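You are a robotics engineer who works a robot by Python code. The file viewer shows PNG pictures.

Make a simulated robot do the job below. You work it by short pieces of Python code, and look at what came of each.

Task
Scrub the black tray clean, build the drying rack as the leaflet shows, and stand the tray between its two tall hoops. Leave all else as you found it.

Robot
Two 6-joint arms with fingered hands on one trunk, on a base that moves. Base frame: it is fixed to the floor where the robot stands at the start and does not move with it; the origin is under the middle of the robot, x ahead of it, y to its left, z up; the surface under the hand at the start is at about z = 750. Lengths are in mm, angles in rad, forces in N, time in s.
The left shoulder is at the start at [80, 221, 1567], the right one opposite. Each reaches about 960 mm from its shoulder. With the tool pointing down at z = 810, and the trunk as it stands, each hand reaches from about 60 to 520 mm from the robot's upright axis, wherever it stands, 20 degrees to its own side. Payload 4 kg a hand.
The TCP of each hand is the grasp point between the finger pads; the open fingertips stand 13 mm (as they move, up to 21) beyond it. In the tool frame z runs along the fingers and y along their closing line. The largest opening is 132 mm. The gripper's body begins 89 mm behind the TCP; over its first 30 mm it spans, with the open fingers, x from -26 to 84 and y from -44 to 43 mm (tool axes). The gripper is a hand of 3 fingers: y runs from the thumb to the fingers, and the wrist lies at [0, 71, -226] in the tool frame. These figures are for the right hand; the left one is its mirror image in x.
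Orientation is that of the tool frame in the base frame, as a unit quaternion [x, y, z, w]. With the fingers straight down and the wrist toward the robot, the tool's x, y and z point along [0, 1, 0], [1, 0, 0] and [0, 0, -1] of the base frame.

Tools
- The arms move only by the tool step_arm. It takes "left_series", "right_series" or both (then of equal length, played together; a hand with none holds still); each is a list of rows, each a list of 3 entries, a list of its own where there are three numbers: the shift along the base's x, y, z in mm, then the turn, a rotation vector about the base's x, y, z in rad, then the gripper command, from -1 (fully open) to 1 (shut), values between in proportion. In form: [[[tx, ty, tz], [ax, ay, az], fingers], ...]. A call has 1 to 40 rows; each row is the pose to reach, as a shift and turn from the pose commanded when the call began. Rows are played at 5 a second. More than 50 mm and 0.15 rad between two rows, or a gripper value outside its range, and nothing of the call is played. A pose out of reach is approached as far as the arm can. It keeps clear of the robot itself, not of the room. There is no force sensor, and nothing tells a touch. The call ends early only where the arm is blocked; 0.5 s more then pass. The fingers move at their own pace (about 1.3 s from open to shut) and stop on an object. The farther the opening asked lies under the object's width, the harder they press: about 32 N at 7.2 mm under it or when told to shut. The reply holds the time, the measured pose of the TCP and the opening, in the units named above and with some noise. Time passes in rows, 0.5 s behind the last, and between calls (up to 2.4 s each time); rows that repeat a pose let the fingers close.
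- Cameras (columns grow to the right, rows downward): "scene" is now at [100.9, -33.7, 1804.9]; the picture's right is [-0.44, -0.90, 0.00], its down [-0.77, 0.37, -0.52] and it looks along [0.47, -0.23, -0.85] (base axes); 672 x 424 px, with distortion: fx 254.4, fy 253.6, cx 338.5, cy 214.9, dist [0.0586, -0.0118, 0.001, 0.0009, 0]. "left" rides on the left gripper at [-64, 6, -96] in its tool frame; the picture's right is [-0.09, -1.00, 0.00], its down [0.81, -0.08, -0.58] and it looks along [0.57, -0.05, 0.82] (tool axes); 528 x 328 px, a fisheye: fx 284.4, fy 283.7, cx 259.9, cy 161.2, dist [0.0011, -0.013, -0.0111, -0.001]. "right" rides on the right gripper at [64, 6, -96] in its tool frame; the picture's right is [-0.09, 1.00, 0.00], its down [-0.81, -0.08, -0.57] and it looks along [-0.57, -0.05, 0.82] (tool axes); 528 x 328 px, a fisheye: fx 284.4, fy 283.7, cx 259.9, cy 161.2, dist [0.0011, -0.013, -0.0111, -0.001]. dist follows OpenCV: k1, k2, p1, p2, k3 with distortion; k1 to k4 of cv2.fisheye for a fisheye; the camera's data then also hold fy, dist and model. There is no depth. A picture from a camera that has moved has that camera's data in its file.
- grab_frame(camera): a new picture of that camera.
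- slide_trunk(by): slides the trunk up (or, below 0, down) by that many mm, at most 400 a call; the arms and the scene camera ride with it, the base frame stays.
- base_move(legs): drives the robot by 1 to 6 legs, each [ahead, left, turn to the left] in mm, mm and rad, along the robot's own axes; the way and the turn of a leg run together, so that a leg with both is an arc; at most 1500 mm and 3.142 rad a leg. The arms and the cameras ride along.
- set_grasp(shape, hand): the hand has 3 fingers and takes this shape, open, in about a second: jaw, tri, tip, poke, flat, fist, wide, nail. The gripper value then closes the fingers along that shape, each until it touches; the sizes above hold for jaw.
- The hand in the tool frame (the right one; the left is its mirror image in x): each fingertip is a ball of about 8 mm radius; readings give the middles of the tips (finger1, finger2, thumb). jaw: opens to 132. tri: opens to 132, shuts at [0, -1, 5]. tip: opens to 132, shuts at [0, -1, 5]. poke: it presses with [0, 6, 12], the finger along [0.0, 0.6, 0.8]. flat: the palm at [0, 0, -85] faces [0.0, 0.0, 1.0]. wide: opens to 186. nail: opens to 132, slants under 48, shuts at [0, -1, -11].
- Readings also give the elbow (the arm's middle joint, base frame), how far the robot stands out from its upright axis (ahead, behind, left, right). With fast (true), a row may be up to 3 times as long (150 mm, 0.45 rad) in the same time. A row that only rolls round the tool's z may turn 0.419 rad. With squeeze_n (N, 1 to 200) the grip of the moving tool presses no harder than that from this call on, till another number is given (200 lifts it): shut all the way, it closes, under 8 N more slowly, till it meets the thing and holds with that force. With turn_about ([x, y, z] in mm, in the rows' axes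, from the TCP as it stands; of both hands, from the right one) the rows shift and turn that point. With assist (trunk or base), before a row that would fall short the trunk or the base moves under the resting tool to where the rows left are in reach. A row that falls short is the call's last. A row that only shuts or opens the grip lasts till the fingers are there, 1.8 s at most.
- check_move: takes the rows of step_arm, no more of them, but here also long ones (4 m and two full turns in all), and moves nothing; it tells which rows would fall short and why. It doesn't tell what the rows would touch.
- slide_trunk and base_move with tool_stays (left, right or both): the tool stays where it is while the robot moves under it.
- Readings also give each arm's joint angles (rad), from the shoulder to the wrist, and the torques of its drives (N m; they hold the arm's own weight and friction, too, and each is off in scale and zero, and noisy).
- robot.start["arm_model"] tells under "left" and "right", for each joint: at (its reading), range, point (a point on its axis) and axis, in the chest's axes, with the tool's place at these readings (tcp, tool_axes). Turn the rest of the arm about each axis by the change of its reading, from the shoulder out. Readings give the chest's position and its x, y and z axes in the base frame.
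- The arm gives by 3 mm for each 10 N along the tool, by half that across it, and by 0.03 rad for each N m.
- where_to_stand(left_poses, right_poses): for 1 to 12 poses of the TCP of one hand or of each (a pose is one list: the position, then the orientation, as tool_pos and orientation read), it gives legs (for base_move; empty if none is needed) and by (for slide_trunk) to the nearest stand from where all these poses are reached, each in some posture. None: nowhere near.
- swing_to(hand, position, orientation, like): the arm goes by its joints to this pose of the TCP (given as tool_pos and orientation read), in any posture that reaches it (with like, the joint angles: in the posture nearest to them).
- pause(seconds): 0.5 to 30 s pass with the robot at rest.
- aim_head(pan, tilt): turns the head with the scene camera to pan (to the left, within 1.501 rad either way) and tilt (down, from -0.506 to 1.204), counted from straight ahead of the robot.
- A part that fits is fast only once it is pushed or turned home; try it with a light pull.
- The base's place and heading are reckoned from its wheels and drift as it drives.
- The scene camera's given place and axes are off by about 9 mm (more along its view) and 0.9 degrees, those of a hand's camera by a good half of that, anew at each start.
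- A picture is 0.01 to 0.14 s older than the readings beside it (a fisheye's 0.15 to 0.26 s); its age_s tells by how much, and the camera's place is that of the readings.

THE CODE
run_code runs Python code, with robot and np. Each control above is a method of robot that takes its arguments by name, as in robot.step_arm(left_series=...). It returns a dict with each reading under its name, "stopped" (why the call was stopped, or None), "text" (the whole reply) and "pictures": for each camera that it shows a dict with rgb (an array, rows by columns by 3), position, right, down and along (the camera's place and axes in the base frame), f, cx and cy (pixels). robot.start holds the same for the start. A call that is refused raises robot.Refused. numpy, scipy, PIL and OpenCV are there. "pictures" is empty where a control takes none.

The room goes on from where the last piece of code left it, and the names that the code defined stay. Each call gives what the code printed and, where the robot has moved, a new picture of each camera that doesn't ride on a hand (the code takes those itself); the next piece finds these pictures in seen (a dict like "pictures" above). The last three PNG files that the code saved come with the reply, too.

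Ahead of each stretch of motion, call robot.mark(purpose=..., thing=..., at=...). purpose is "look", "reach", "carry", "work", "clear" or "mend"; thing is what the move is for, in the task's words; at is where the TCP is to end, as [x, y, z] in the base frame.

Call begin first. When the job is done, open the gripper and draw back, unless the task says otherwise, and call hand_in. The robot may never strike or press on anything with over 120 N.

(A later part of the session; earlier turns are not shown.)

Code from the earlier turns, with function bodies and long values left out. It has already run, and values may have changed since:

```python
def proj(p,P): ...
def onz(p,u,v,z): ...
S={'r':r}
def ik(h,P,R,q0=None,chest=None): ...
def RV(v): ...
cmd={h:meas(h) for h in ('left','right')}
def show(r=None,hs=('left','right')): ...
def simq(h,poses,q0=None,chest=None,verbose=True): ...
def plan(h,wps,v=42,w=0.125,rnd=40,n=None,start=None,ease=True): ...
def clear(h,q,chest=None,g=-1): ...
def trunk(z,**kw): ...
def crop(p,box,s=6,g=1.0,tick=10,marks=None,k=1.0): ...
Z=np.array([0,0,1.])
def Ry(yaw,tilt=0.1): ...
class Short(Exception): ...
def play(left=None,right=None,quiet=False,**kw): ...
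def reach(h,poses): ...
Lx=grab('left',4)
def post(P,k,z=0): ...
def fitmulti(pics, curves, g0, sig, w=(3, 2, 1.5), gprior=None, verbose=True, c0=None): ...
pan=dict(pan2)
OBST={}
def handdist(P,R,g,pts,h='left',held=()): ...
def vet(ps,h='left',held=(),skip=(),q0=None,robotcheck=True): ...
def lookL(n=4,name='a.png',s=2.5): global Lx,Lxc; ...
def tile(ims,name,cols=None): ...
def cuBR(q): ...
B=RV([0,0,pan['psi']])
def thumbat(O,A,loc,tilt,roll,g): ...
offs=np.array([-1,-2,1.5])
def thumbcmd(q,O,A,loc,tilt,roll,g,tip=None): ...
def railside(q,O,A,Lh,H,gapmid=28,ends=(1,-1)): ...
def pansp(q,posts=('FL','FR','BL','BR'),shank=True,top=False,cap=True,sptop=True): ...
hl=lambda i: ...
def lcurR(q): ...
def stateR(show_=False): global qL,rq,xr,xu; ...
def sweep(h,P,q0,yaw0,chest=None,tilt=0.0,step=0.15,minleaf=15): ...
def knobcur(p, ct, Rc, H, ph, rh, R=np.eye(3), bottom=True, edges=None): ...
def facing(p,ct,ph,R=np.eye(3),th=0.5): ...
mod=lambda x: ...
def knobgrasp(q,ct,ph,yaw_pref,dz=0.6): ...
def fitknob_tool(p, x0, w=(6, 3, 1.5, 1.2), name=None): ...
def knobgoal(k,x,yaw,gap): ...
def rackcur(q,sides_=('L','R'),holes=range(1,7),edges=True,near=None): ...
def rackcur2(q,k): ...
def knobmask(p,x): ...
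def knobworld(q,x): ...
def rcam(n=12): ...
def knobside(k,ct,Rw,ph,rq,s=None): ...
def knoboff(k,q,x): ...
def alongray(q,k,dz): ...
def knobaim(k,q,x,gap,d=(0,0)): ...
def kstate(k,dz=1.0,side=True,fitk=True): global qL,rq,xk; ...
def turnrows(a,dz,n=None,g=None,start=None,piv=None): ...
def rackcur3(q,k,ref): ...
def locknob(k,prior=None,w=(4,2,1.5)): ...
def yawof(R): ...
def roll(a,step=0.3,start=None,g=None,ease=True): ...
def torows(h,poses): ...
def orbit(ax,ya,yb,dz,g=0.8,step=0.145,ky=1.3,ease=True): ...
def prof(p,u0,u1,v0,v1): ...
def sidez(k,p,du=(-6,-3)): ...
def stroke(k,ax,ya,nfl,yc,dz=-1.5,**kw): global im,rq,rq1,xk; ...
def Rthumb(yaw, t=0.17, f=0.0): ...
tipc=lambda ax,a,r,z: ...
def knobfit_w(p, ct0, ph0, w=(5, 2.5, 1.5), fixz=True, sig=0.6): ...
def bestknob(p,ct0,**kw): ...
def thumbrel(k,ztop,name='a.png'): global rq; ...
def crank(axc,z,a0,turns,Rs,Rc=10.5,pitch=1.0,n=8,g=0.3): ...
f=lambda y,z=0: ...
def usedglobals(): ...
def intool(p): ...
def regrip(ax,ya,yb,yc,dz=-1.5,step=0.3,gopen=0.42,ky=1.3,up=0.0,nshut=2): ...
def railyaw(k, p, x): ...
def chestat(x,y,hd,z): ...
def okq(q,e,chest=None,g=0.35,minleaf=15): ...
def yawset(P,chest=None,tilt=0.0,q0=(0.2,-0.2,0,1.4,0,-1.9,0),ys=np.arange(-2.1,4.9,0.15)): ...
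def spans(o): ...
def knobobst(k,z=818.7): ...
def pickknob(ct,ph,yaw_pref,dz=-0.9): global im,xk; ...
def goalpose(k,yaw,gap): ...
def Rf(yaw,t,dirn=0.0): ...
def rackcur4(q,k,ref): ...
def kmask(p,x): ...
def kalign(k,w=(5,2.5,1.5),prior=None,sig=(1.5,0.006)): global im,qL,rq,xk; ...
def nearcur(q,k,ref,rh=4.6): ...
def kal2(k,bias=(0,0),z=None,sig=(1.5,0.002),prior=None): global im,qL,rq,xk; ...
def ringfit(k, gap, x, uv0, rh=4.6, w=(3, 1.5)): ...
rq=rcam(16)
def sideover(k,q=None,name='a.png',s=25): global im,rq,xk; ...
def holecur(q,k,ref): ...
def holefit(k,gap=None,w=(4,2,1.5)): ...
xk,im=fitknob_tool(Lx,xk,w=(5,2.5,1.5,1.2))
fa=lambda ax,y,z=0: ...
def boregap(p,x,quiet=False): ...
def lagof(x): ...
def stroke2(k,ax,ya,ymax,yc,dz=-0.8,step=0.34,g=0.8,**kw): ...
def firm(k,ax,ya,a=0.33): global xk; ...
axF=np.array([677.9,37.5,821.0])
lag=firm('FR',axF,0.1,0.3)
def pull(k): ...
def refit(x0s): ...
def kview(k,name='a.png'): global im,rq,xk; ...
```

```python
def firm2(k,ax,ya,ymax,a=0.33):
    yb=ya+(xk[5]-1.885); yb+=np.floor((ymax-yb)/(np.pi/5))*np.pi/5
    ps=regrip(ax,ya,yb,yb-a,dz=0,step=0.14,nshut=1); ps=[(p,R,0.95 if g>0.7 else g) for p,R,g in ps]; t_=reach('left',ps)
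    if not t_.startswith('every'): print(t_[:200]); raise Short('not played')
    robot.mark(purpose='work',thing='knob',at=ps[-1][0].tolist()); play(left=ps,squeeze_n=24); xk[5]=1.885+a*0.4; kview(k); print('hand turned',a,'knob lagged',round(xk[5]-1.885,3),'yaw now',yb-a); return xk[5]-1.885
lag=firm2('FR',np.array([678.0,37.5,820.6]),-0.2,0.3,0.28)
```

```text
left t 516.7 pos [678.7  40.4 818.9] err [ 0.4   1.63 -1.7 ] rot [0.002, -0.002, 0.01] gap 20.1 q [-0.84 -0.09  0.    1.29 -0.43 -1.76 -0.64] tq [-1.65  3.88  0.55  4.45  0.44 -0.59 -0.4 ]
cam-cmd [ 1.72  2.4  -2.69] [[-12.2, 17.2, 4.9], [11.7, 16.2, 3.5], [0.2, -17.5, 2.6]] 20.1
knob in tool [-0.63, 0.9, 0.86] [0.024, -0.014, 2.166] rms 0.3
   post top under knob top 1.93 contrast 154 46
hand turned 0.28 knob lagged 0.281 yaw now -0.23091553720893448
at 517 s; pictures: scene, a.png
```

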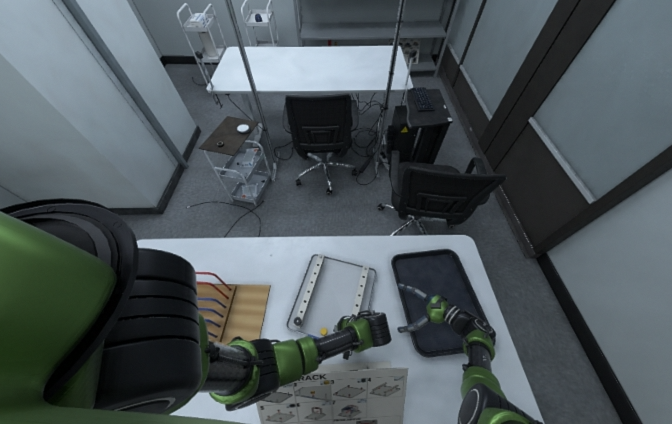

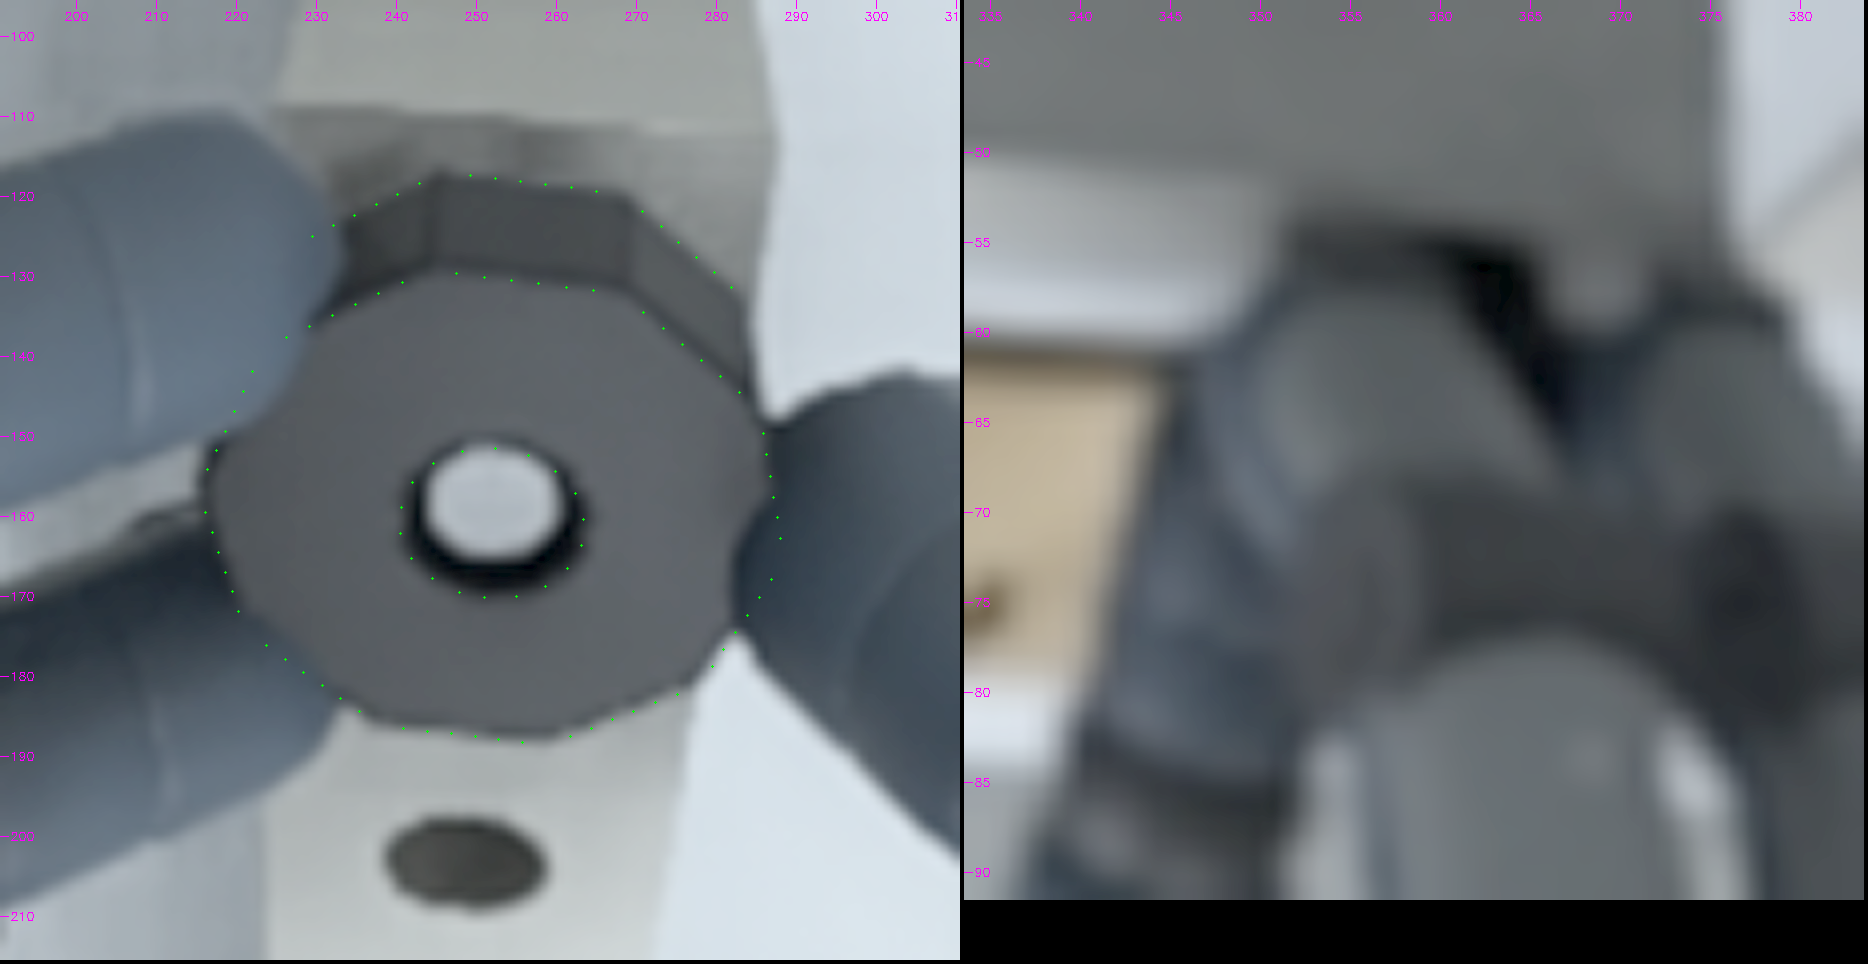

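```python
pull('FR'); d=boregap(Lx,xk,True)
OBST['postFR']=knobobst('FR'); P0,R0=cmd['left']; kn=np.array([547,575.7,772.])
ps=[(P0-Z*2,R0,0.35)]+plan('left',[(P0+Z*30+[4,0,0],Ry(-0.05,0),0.35),((740,180,868),Rf(0.3,0.08),0.35),((725,330,868),Rf(0.7,0.12),0.35),((660,440,868),Rf(0.9,0.08),0.35),((575,520,860),Ry(0.75,0),0.35),(kn+Z*32+offs,Ry(0.668,0),0.35)],start=(P0-Z*2,R0,0.35),w=0.135)
if d<2.4 and vet(ps):
    robot.mark(purpose='reach',thing='knob',at=ps[-1][0].tolist()); play(left=ps); lookL(8)
```

```text
hand rose -0.4 of 4
cam-cmd [ 2.48  3.57 -5.84] [[-12.2, 17.2, 4.9], [11.7, 16.2, 3.5], [0.4, -17.7, 4.1]] 19.8
knob in tool [-1.12, 0.88, 1.66] [0.041, -0.02, 2.136] rms 0.29
   post top under knob top 1.92 contrast 159 49
left rows 18 worst err 0.0 max jump 0.2 end [ 1.59 -0.16  0.    1.32 -0.75 -0.84 -1.8 ] min [-0.83 -0.39  0.    1.29 -0.75 -1.91 -1.8 ] max [ 1.59 -0.07  0.    1.71 -0.37 -0.84 -0.57]
  leaf 29 arms 98 {'hoop0': (32, 15), 'postFL': (34, 5), 'postFR': (4, 0), 'railR': (13, 0)} every row is in reach
left t 521.6 pos [546.3 575.  804.3] err [ 0.3  1.3 -1.2] rot [0.001, -0.004, 0.003] gap 43.2 q [ 1.6  -0.16  0.    1.31 -0.75 -0.83 -1.8 ] tq [ 0.22  4.17  0.6   4.48 -0.56  0.2  -0.04]
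cam-cmd [ 1.27  2.56 -0.74] [[-12.2, 29.4, 4.8], [11.7, 29.5, 5.2], [-0.6, -29.9, 3.8]] 43.2
at 522 s; pictures: scene, a.png
```

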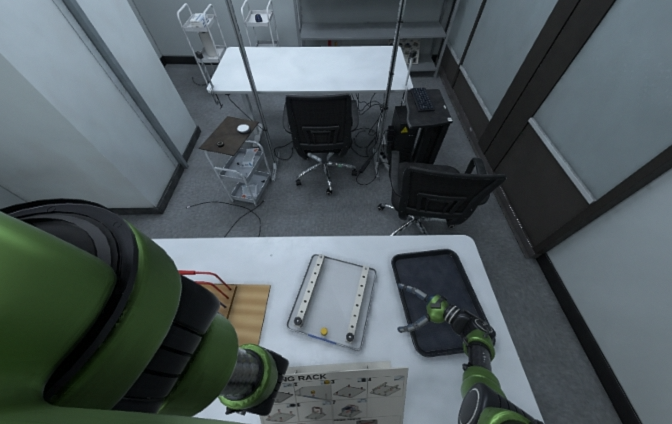

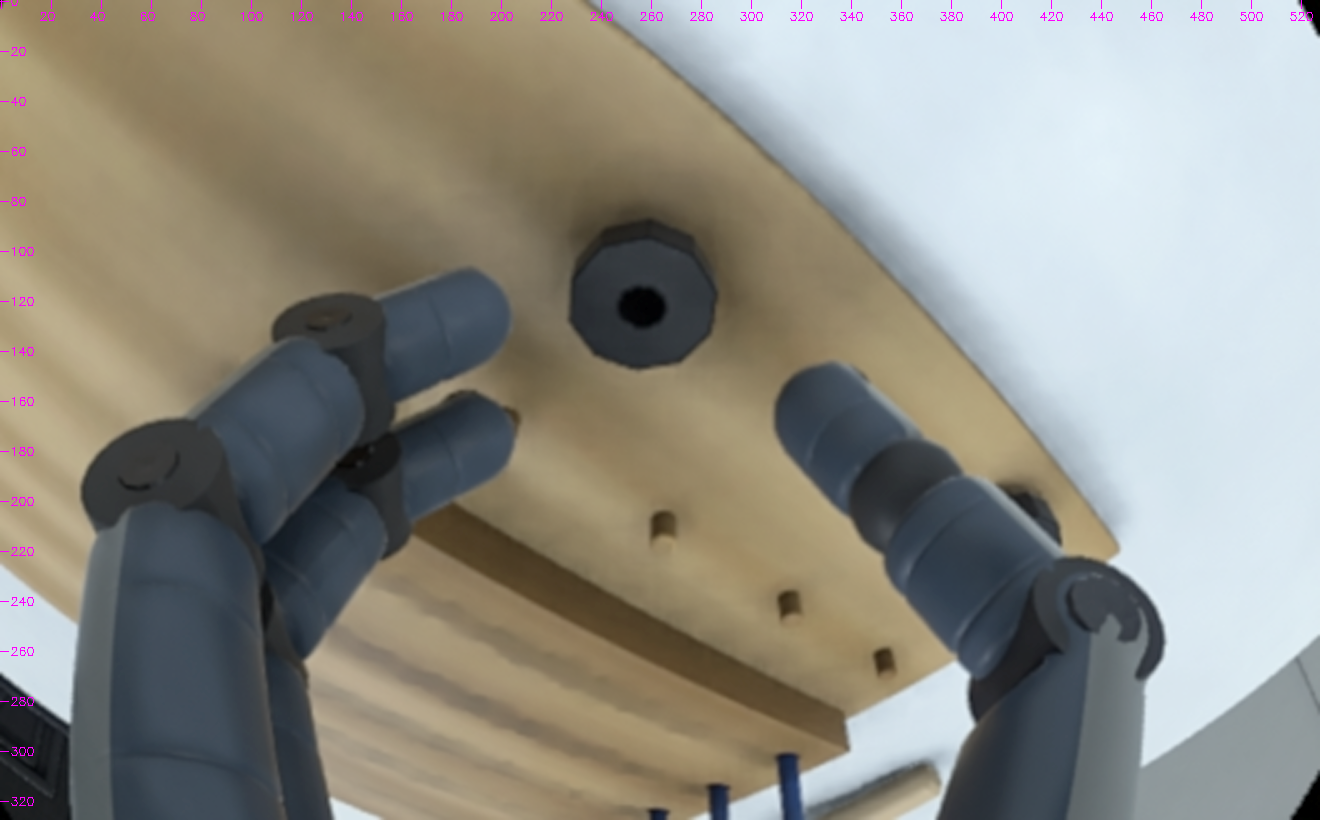

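```python
r_=bestknob(Lxc,np.array(onz(Lxc,256.5,122,772.)).ravel(),fixz=False); print(r_[0],r_[1],r_[3]); r_=knobfit_w(Lxc,np.r_[r_[0][:2],0.5*(r_[0][2]+772)],r_[1])
if r_[3]<0.5: yk=pickknob(r_[0],r_[1],0.668,dz=-0.6)
```

```text
[545.08 574.92 774.56] 0.04855191264625069 0.35865199527145264
[543.28 573.57 774.09] 0.6626177060652148
left rows 7 worst err 0.0 max jump 0.06 end [ 1.59 -0.11  0.    1.16 -0.83 -0.76 -1.71] min [ 1.59 -0.15  0.    1.16 -0.83 -0.83 -1.78] max [ 1.59 -0.11  0.    1.29 -0.77 -0.76 -1.71]
  leaf 47 arms 305 {} every row is in reach
left t 524.2 pos [543.4 577.2 773.1] err [ 0.12  3.63 -0.99] rot [0.006, -0.009, 0.002] gap 23.1 q [ 1.61 -0.1   0.    1.15 -0.82 -0.74 -1.71] tq [-0.13  4.1   0.58  3.28 -0.36  0.18 -0.01]
cam-cmd [ 2.63  3.85 -1.26] [[-11.8, 20.0, 5.0], [12.7, 17.1, 3.9], [-0.2, -17.3, 3.5]] 23.1
knob in tool [-0.06, 1.67, -0.64] [0.044, -0.023, 1.908] rms 0.32
at 524 s; pictures: scene, a.png
```

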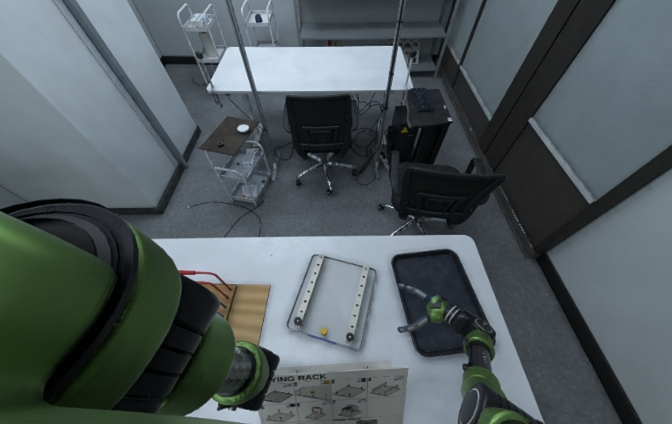

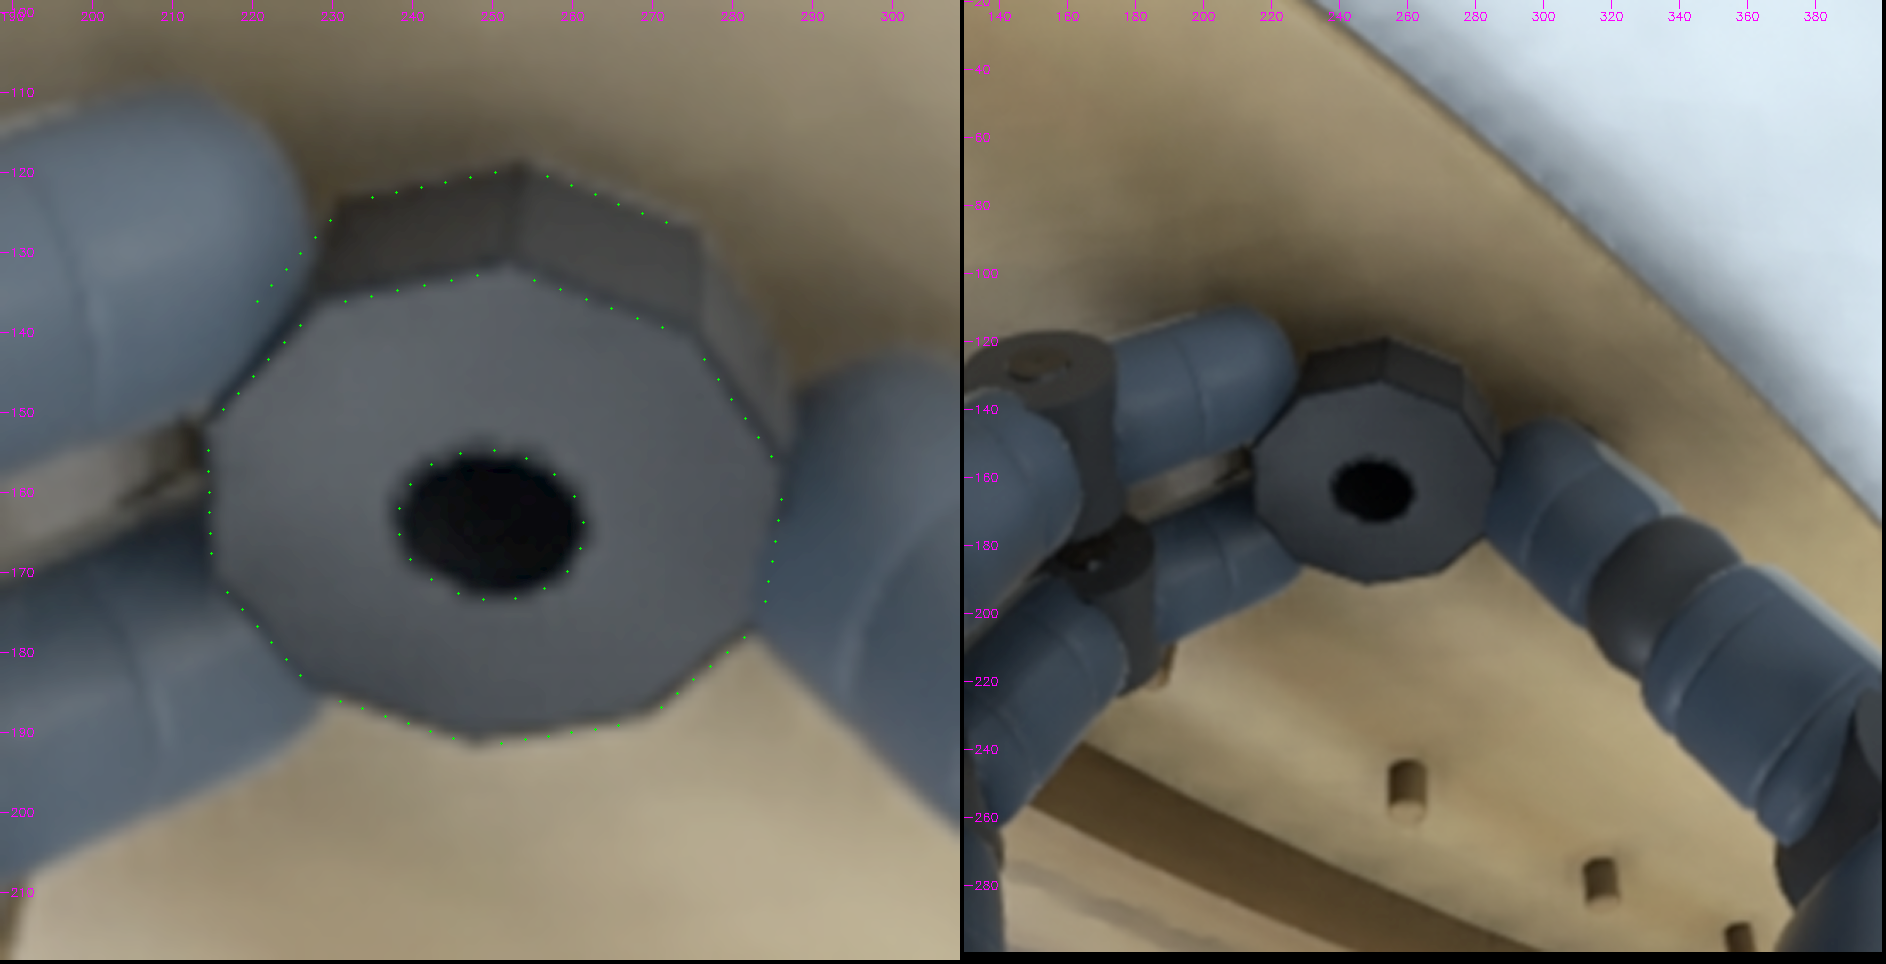

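```python
ZT=1483.; dzT=S['r']['chest position'][2]-ZT; P0,R0=cmd['left']; Pg,Rg=goalpose('BL',3.45,12); print(Pg,dzT)
ps=plan('left',[(P0+[8,-25,70],R0,0.8),((610,480,872),Rf(0.8,0.05),0.8),((715,400,875),Rf(1.2,0.14),0.8),((850,290,905),Rf(2.2,0.12),0.8),(Pg+Z*dzT,Rg,0.8)],w=0.138)
ok=vet(ps)
ch=chestat(388.3,58.4,-0.263,ZT); q=simq('left',ps,verbose=False)[-1]; print(clear('left',q,ch,0.8))
# the way to the last knob and on to the back-right post at the low trunk height
k4=np.array([527,695,772.]); st=(np.r_[Pg[:2],821.],Ry(-1.3,0),0.35)
p2=plan('left',[(st[0]+Z*30,Ry(-1.15,0),0.35),((880,330,880),Rf(0.0,0.1),0.35),((740,430,900),Rf(0.6,0.2),0.35),((660,570,925),Rf(0.9,0.2,0.6),0.35),((545,685,915),Rf(1.0,0.08,0.9),0.35),(k4+Z*32,Ry(1.0,0),0.35)],start=st,w=0.135)
q0,_=ik('left',*st[:2],(0,-0.3,0,0.8,-0.6,-0.6,-2),ch); qs=simq('left',p2,q0,ch); print([int(clear('left',q,ch,0.35)['leaf']) for q in qs]); print(np.round(qs[:,:2].T,2)); print([int(min(handdist(*p,OBST['hoop%d'%i]) for i in range(6))) for p in p2])
```

```text
[984.68 180.2  843.51] 96.79999999999995
left rows 25 worst err 8.0 max jump 0.21 end [ 0.25  0.17  0.    1.36  0.68 -1.34  1.79] min [ 0.25 -0.37  0.    1.29 -0.78 -2.   -1.82] max [ 1.58  0.17  0.    1.71  0.69 -0.82  1.79]
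  leaf 52 arms 257 {} left hand would fall short: row 13, 14 (row 13: joint 5 at its end (1 is at the shoulder); short by 24.0 mm and 0.14 rad; another posture of the arm reaches the last pose; with assist the robot looks for a place from which the row
{'leaf': np.float64(68.7344259038554), 'red': np.float64(245.66414481435862), 'blue': np.float64(283.0379453944508)}
left rows 26 worst err 0.0 max jump 0.15 end [ 1.68  0.1   0.    1.33 -0.68 -1.2  -1.81] min [ 0.03 -0.36  0.    1.33 -0.69 -1.61 -2.42] max [ 1.68  0.1   0.    2.08 -0.44 -0.97 -1.48]
[43, 40, 36, 33, 31, 31, 31, 29, 27, 26, 25, 25, 21, 23, 27, 28, 28, 28, 29, 31, 30, 32, 34, 35, 38, 41]
[[ 0.03  0.03  0.04  0.07  0.09  0.12  0.15  0.19  0.23  0.28  0.34  0.43  0.53  0.66  0.81  0.95  1.08  1.2   1.31  1.42  1.52  1.6   1.65  1.67  1.67  1.68]
 [ 0.08  0.06  0.03  0.   -0.02 -0.05 -0.07 -0.09 -0.11 -0.13 -0.17 -0.23 -0.29 -0.34 -0.36 -0.35 -0.32 -0.27 -0.22 -0.16 -0.1  -0.03  0.03  0.06  0.09  0.1 ]]
[311, 300, 279, 258, 240, 226, 214, 205, 188, 163, 137, 115, 94, 82, 59, 37, 19, 25, 31, 28, 32, 47, 50, 50, 54, 59]
at 524 s; pictures: scene
```

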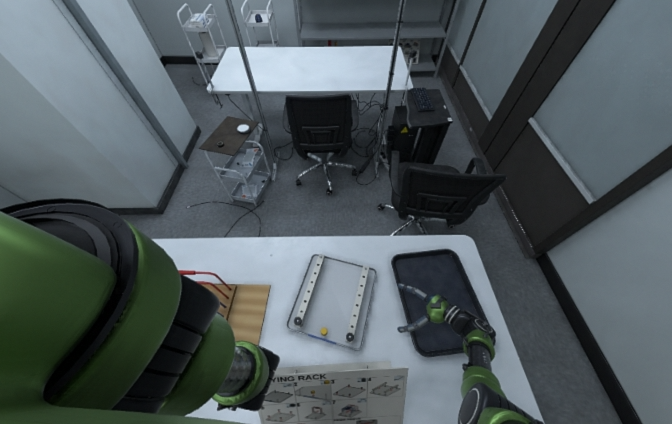

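```python
ps=plan('left',[(P0+[8,-25,70],R0,0.8),((610,480,872),Rf(0.8,0.05),0.8),((715,400,875),Rf(1.2,0.18),0.8),((850,290,900),Rf(2.2,0.22),0.8),(Pg+Z*dzT,Rg,0.8)],w=0.138)
if vet(ps):
    robot.mark(purpose='carry',thing='knob',at=Pg.tolist()); play(left=ps); cl=(cmd['left'][0].copy(),cmd['left'][1].copy()); cr=(cmd['right'][0].copy(),cmd['right'][1].copy()); z0=S['r']['chest position'][2]
    r=trunk(ZT+4,tool_stays='right'); show(r,['left','right']); print(cmd['left'][0],cl[0]-Z*(z0-r['chest position'][2]),cmd['right'][0],cr[0]); lookL(10)
```

```text
left rows 25 worst err 0.0 max jump 0.21 end [ 0.25  0.17  0.    1.36  0.68 -1.34  1.79] min [ 0.25 -0.37  0.    1.29 -0.78 -1.96 -1.82] max [ 1.58  0.17  0.    1.71  0.68 -0.82  1.79]
  leaf 52 arms 256 {} every row is in reach
left t 529.9 pos [985.1 182.2 939.9] err [ 0.42  2.   -0.41] rot [-0.001, 0.008, 0.001] gap 21.1 q [ 0.26  0.17  0.    1.37  0.68 -1.35  1.79] tq [-0.49  8.93  0.6   5.55  0.56  0.22 -0.05]
chest [389.9, 57.8, 1488.9] None
left t 531.9 pos [984.5 180.3 844.4] err [0. 0. 0.] rot [0.0, 0.0, 0.0] gap 21.1 q [ 0.26  0.17  0.    1.36  0.68 -1.34  1.79] tq [-0.4   9.22  0.59  5.56  0.56  0.17 -0.04]
right t 531.9 pos [ 777.3 -137.5  880.1] err [0. 0. 0.] rot [0.0, 0.0, 0.0] gap 131.3 q [ 0.26 -0.06  0.    1.3  -1.74  1.24 -0.61] tq [-0.82  7.74  0.44  7.24  0.89  0.39  0.08]
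[984.5 180.3 844.4] [984.68 180.2  848.81] [ 777.3 -137.5  880.1] [ 777.64 -136.37  879.46]
cam-cmd [1.36 1.18 0.86] [[-11.8, 20.0, 5.0], [12.2, 17.0, 4.2], [-0.1, -18.1, 3.6]] 21.1
at 532 s; pictures: scene, a.png
```

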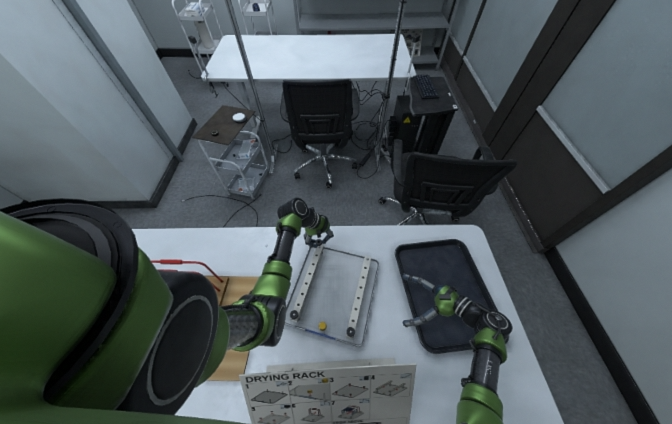

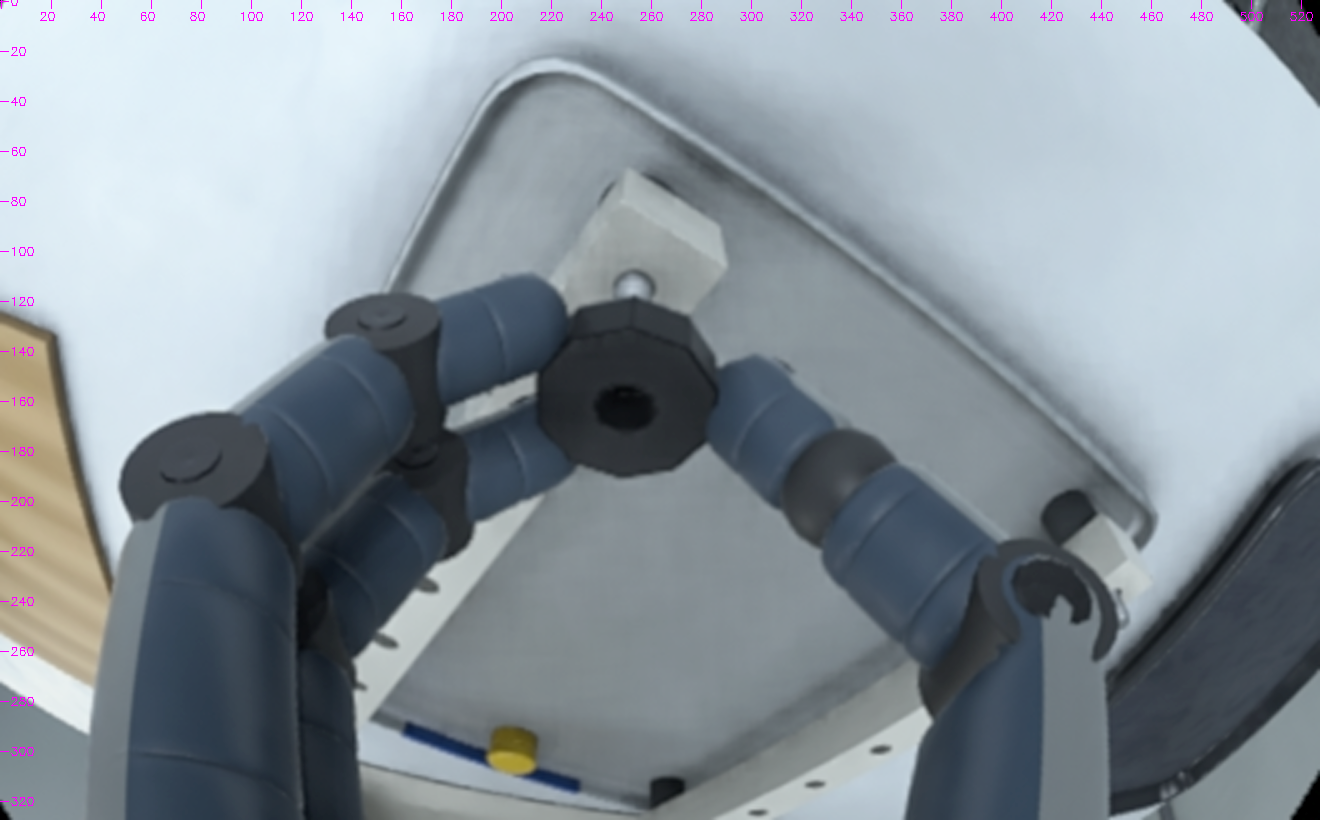

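```python
cmd['left']=(cl[0]-Z*92.8,cl[1]); cmd['right']=cr; Lxc['cmd']=cmd['left']
xk,im=refit([np.r_[0,1.5,-0.5,0,0,1.9]])
g_,cc,v=fitmulti([(Lxc,kmask(Lx,xk))],lambda g,i,q:rackcur4(q,'BL',Lxc['position']),[],(1.5,0.004),w=(5,2.5,1.5)); q_=v[0][0]; q_['cmd']=cmd['left']; print(np.round(cc[0],4).tolist()); o=knoboff('BL',q_,xk)
o2,mk=ringfit('BL',o[2],xk,(253,115.5),rh=4.3)
tile(sideover('BL',q_)+[crop(q_,(140,10,380,320),3,.9,20,marks=v[0][1]),crop(Lx,(225,90,285,150),15,.9,5,marks=mk)],'a.png',2)
```

```text
knob in tool [-1.13, 1.81, -1.07] [0.024, 0.008, 1.889] rms 0.3
rms 0.64 n [130]
[-0.9081, 0.1695, -0.1216, 0.0003, 0.0023, -0.0005]
knob bottom - post top (fwd,left,up) [ 0.1   0.12 15.83] up [0.006, 0.026, 1.0]
ring [253.1 116.2] 38 knob - post (fwd,left) [0.83 0.75]
up [0.01 0.03 1.  ] hub bottom - post top [ 0.1   0.12 15.83]
at 532 s; pictures: a.png
```

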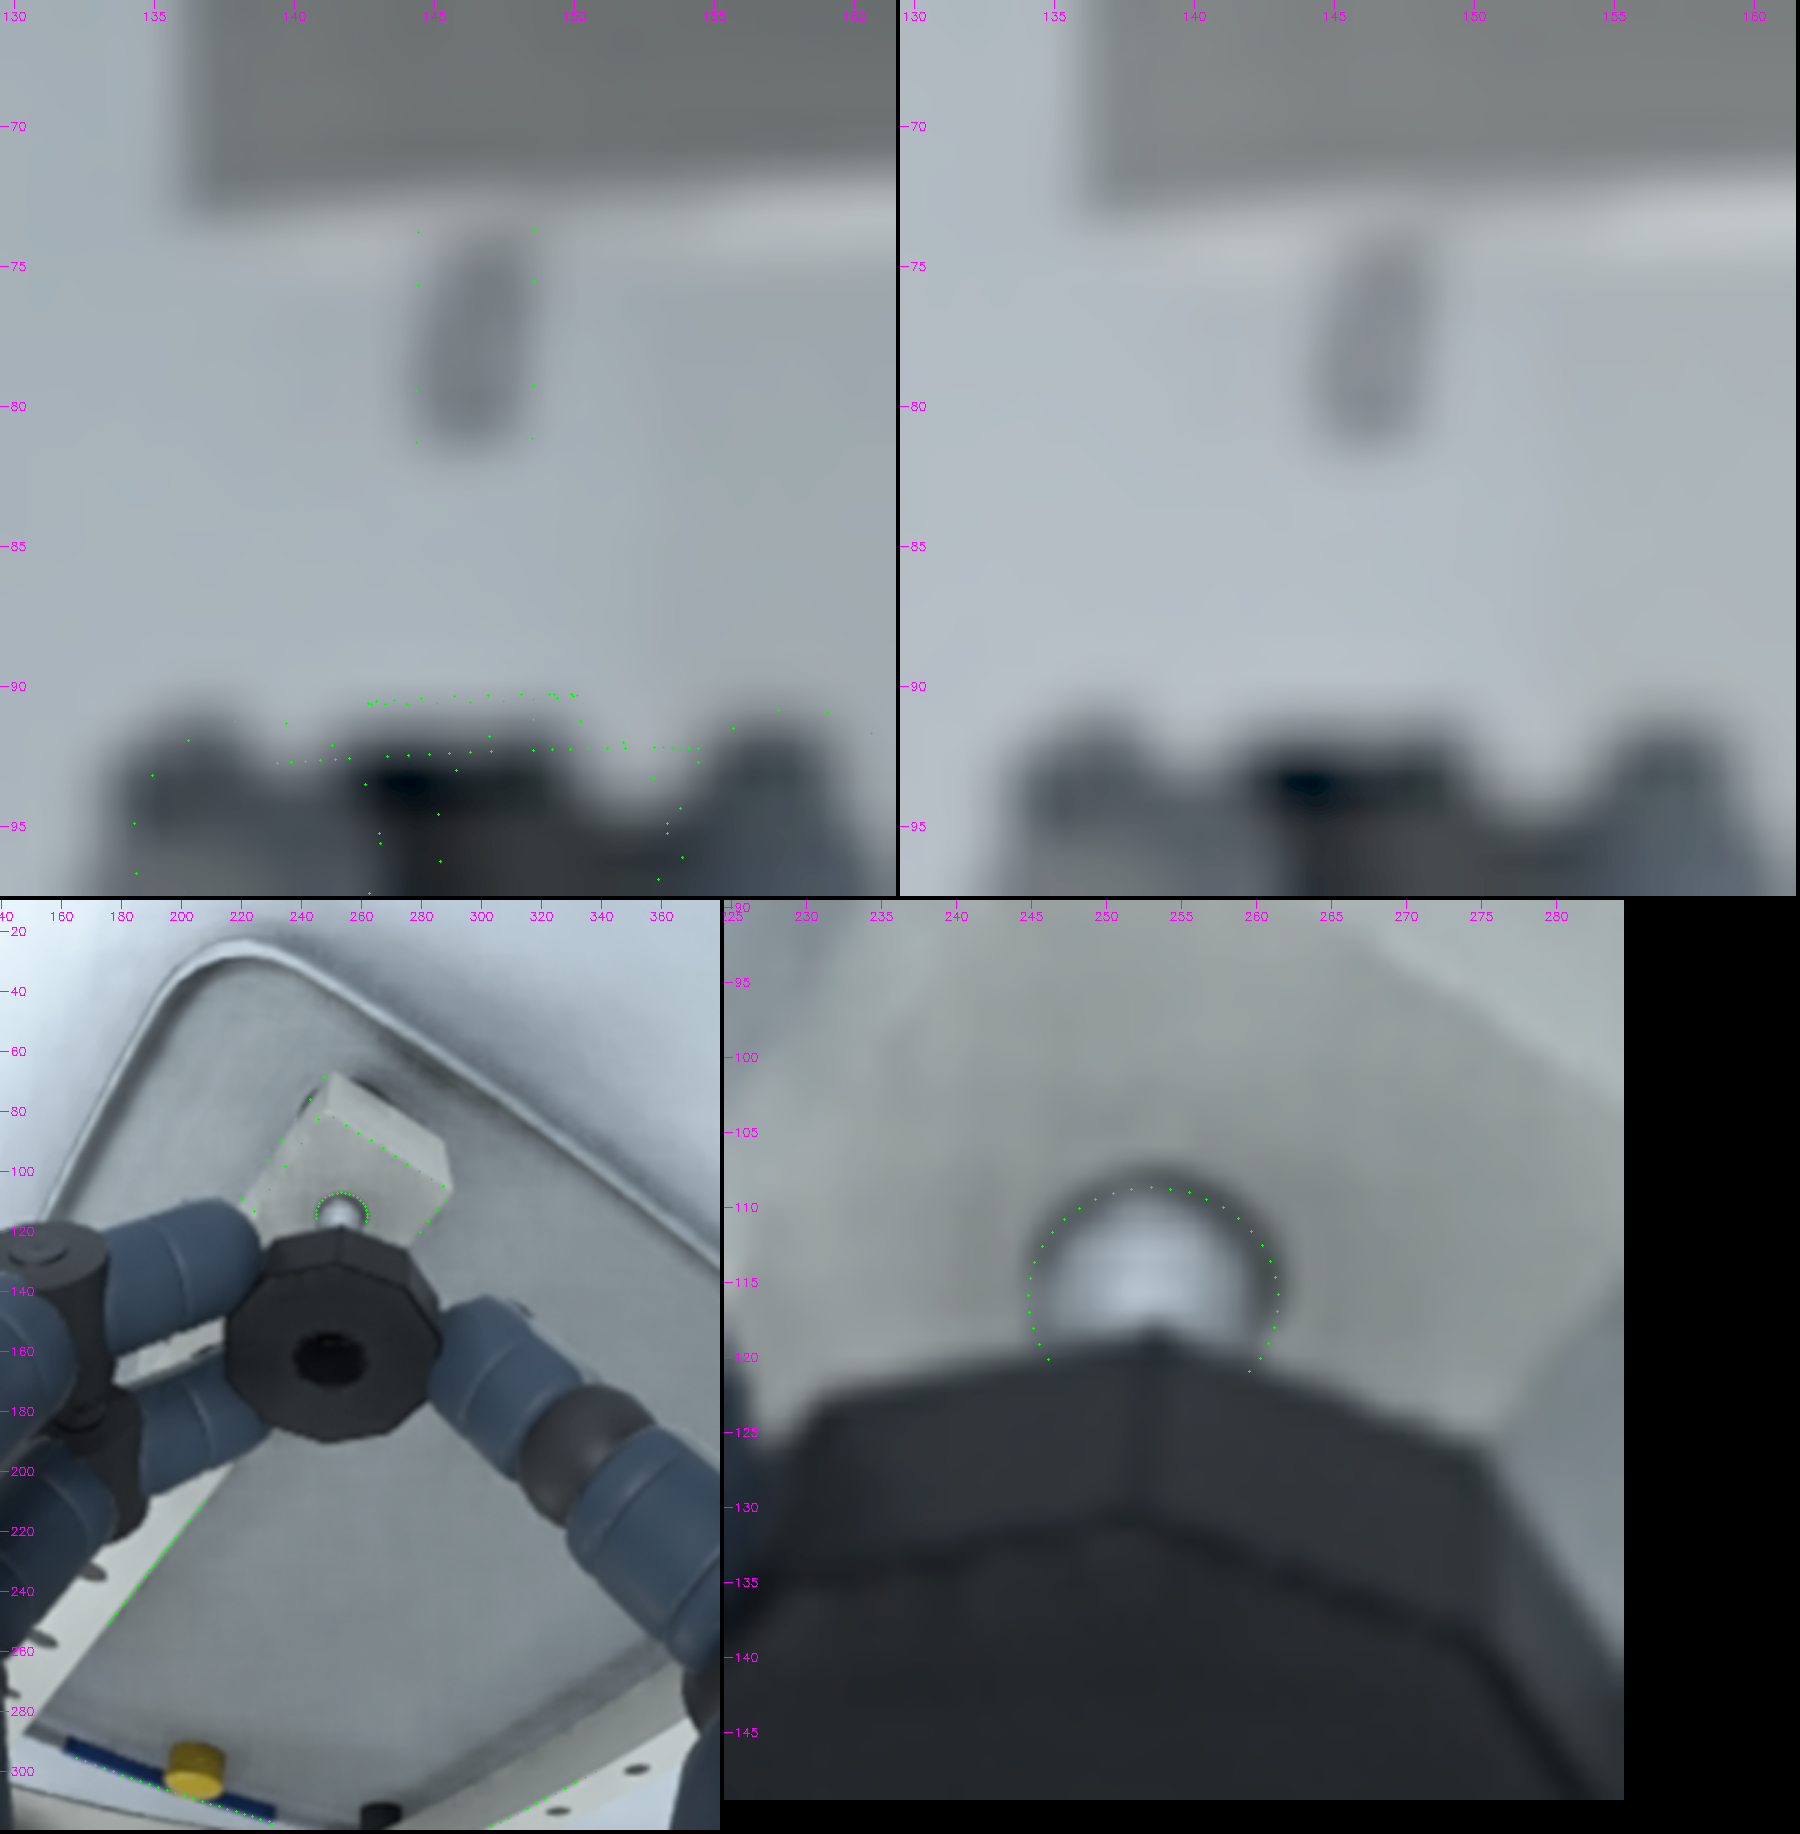

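```python
P0,R0=cmd['left']; d_=B@np.array([-1.3,-0.6,0]); ps=[(P0+d_-Z*z,R0,0.8) for z in (4.5,8.5,10.5)]
robot.mark(purpose='carry',thing='knob',at=ps[-1][0].tolist()); play(left=ps); lookL(10,name=None); xq=xk.copy(); xk,im=fitknob_tool(Lx,xk,w=(3,1.5,1.2))
o2,mk=ringfit('BL',6.0,0.5*(xq+xk),(253,122),rh=4.3)
tile(sideover('BL')+[crop(Lx,(225,90,285,150),15,.9,5,marks=mk)],'a.png',2)
```

```text
left t 532.9 pos [983.1 181.  836.3] err [-0.19  1.14 -0.71] rot [-0.001, 0.008, -0.001] gap 21.1 q [ 0.26  0.17  0.    1.33  0.69 -1.32  1.77] tq [-0.35  8.81  0.57  5.15  0.62  0.18 -0.08]
cam-cmd [ 2.01  1.74 -2.06] [[-11.8, 20.0, 5.0], [12.2, 17.0, 4.2], [-0.1, -18.1, 3.6]] 21.1
knob in tool [-1.12, 1.86, -1.04] [0.03, 0.011, 1.892] rms 0.32
ring [252.6 121.8] 19 knob - post (fwd,left) [-0.79 -0.18]
up [0.   0.03 1.  ] hub bottom - post top [0.7  0.05 5.49]
at 533 s; pictures: scene, a.png
```

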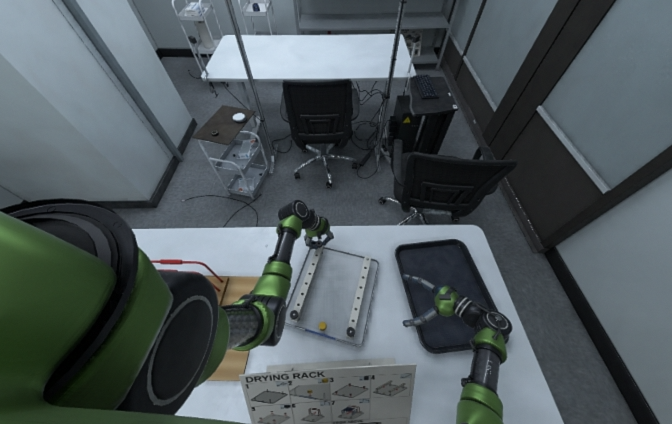

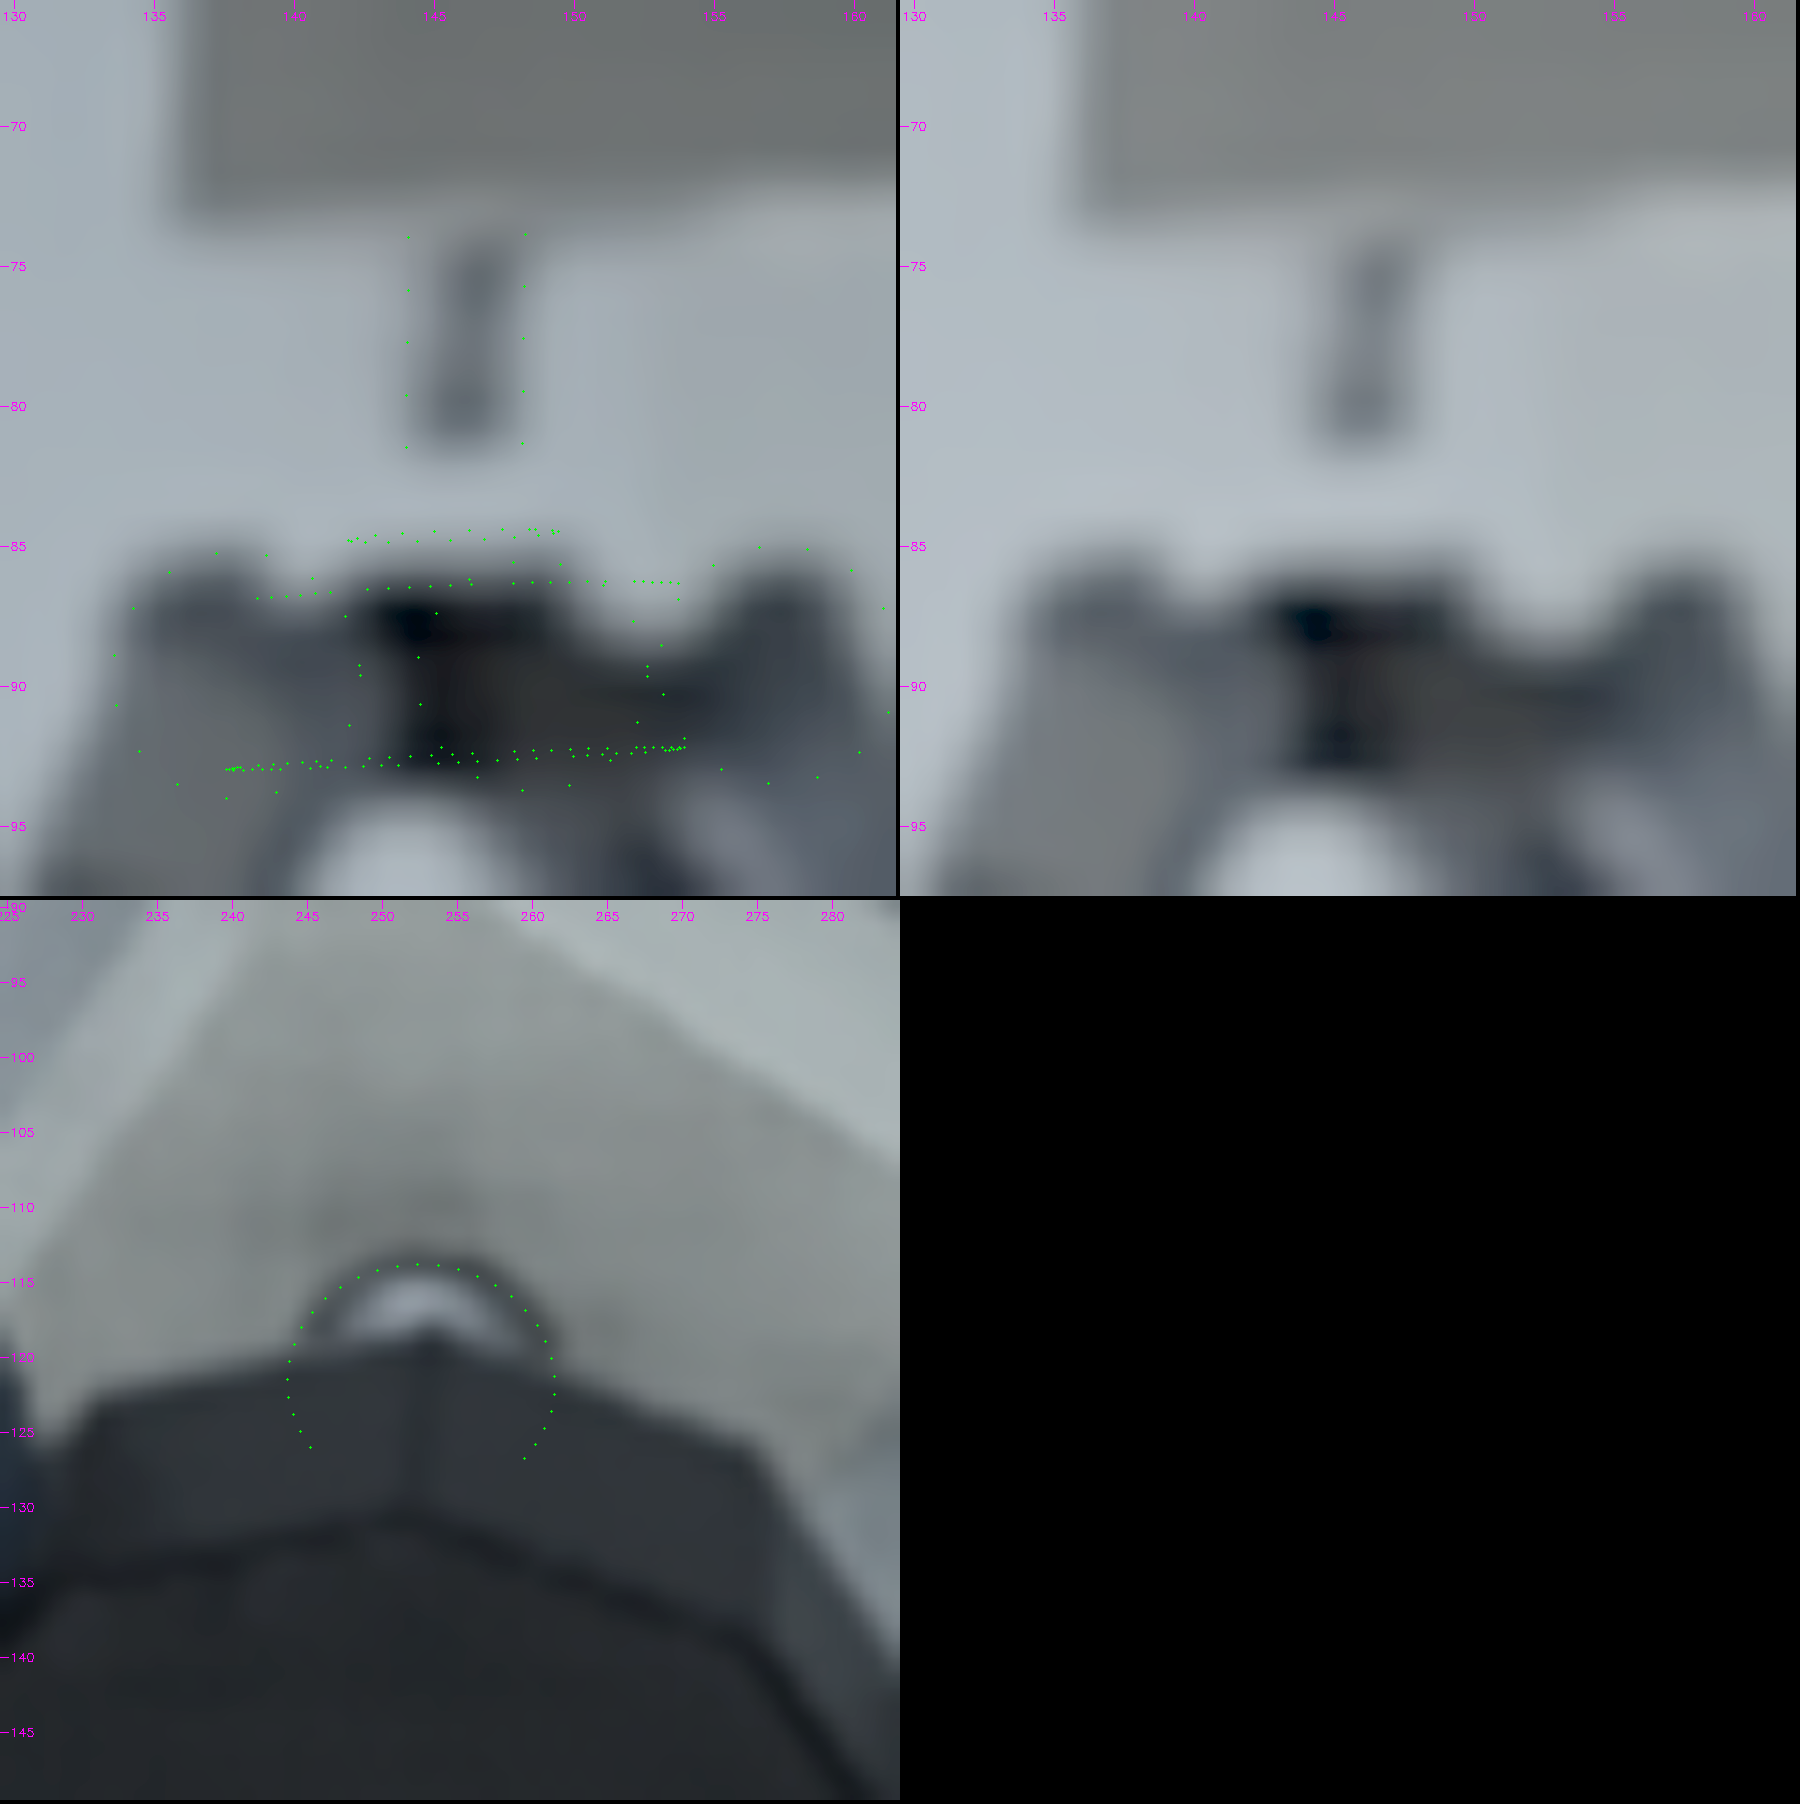

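```python
P0,R0=cmd['left']; d_=B@np.array([0.2,0.35,0]); ps=[(P0+d_-Z*z,R0,0.8) for z in (3,5.5,7,8.5,10.5,13)]
robot.mark(purpose='carry',thing='knob',at=ps[-1][0].tolist()); play(left=ps); lookL(10,name=None); xk,im=fitknob_tool(Lx,xk,w=(5,2.5,1.5,1.2)); tile(sideover('BL')+[im],'a.png',2)
```

```text
left t 534.7 pos [982.5 181.8 822.9] err [-1.06  1.63 -1.11] rot [-0.002, 0.01, -0.001] gap 22.5 q [ 0.26  0.18  0.    1.28  0.69 -1.29  1.74] tq [-0.33 10.78  0.62  5.86  0.74  0.54 -0.16]
cam-cmd [ 1.21  1.64 -1.66] [[-11.8, 20.0, 5.0], [12.2, 17.0, 4.2], [0.3, -17.7, 3.2]] 22.5
knob in tool [-1.56, 1.22, -1.72] [0.008, 0.046, 1.886] rms 0.34
up [0.05 0.03 1.  ] hub bottom - post top [ 0.24 -0.18 -6.43]
at 535 s; pictures: scene, a.png
```

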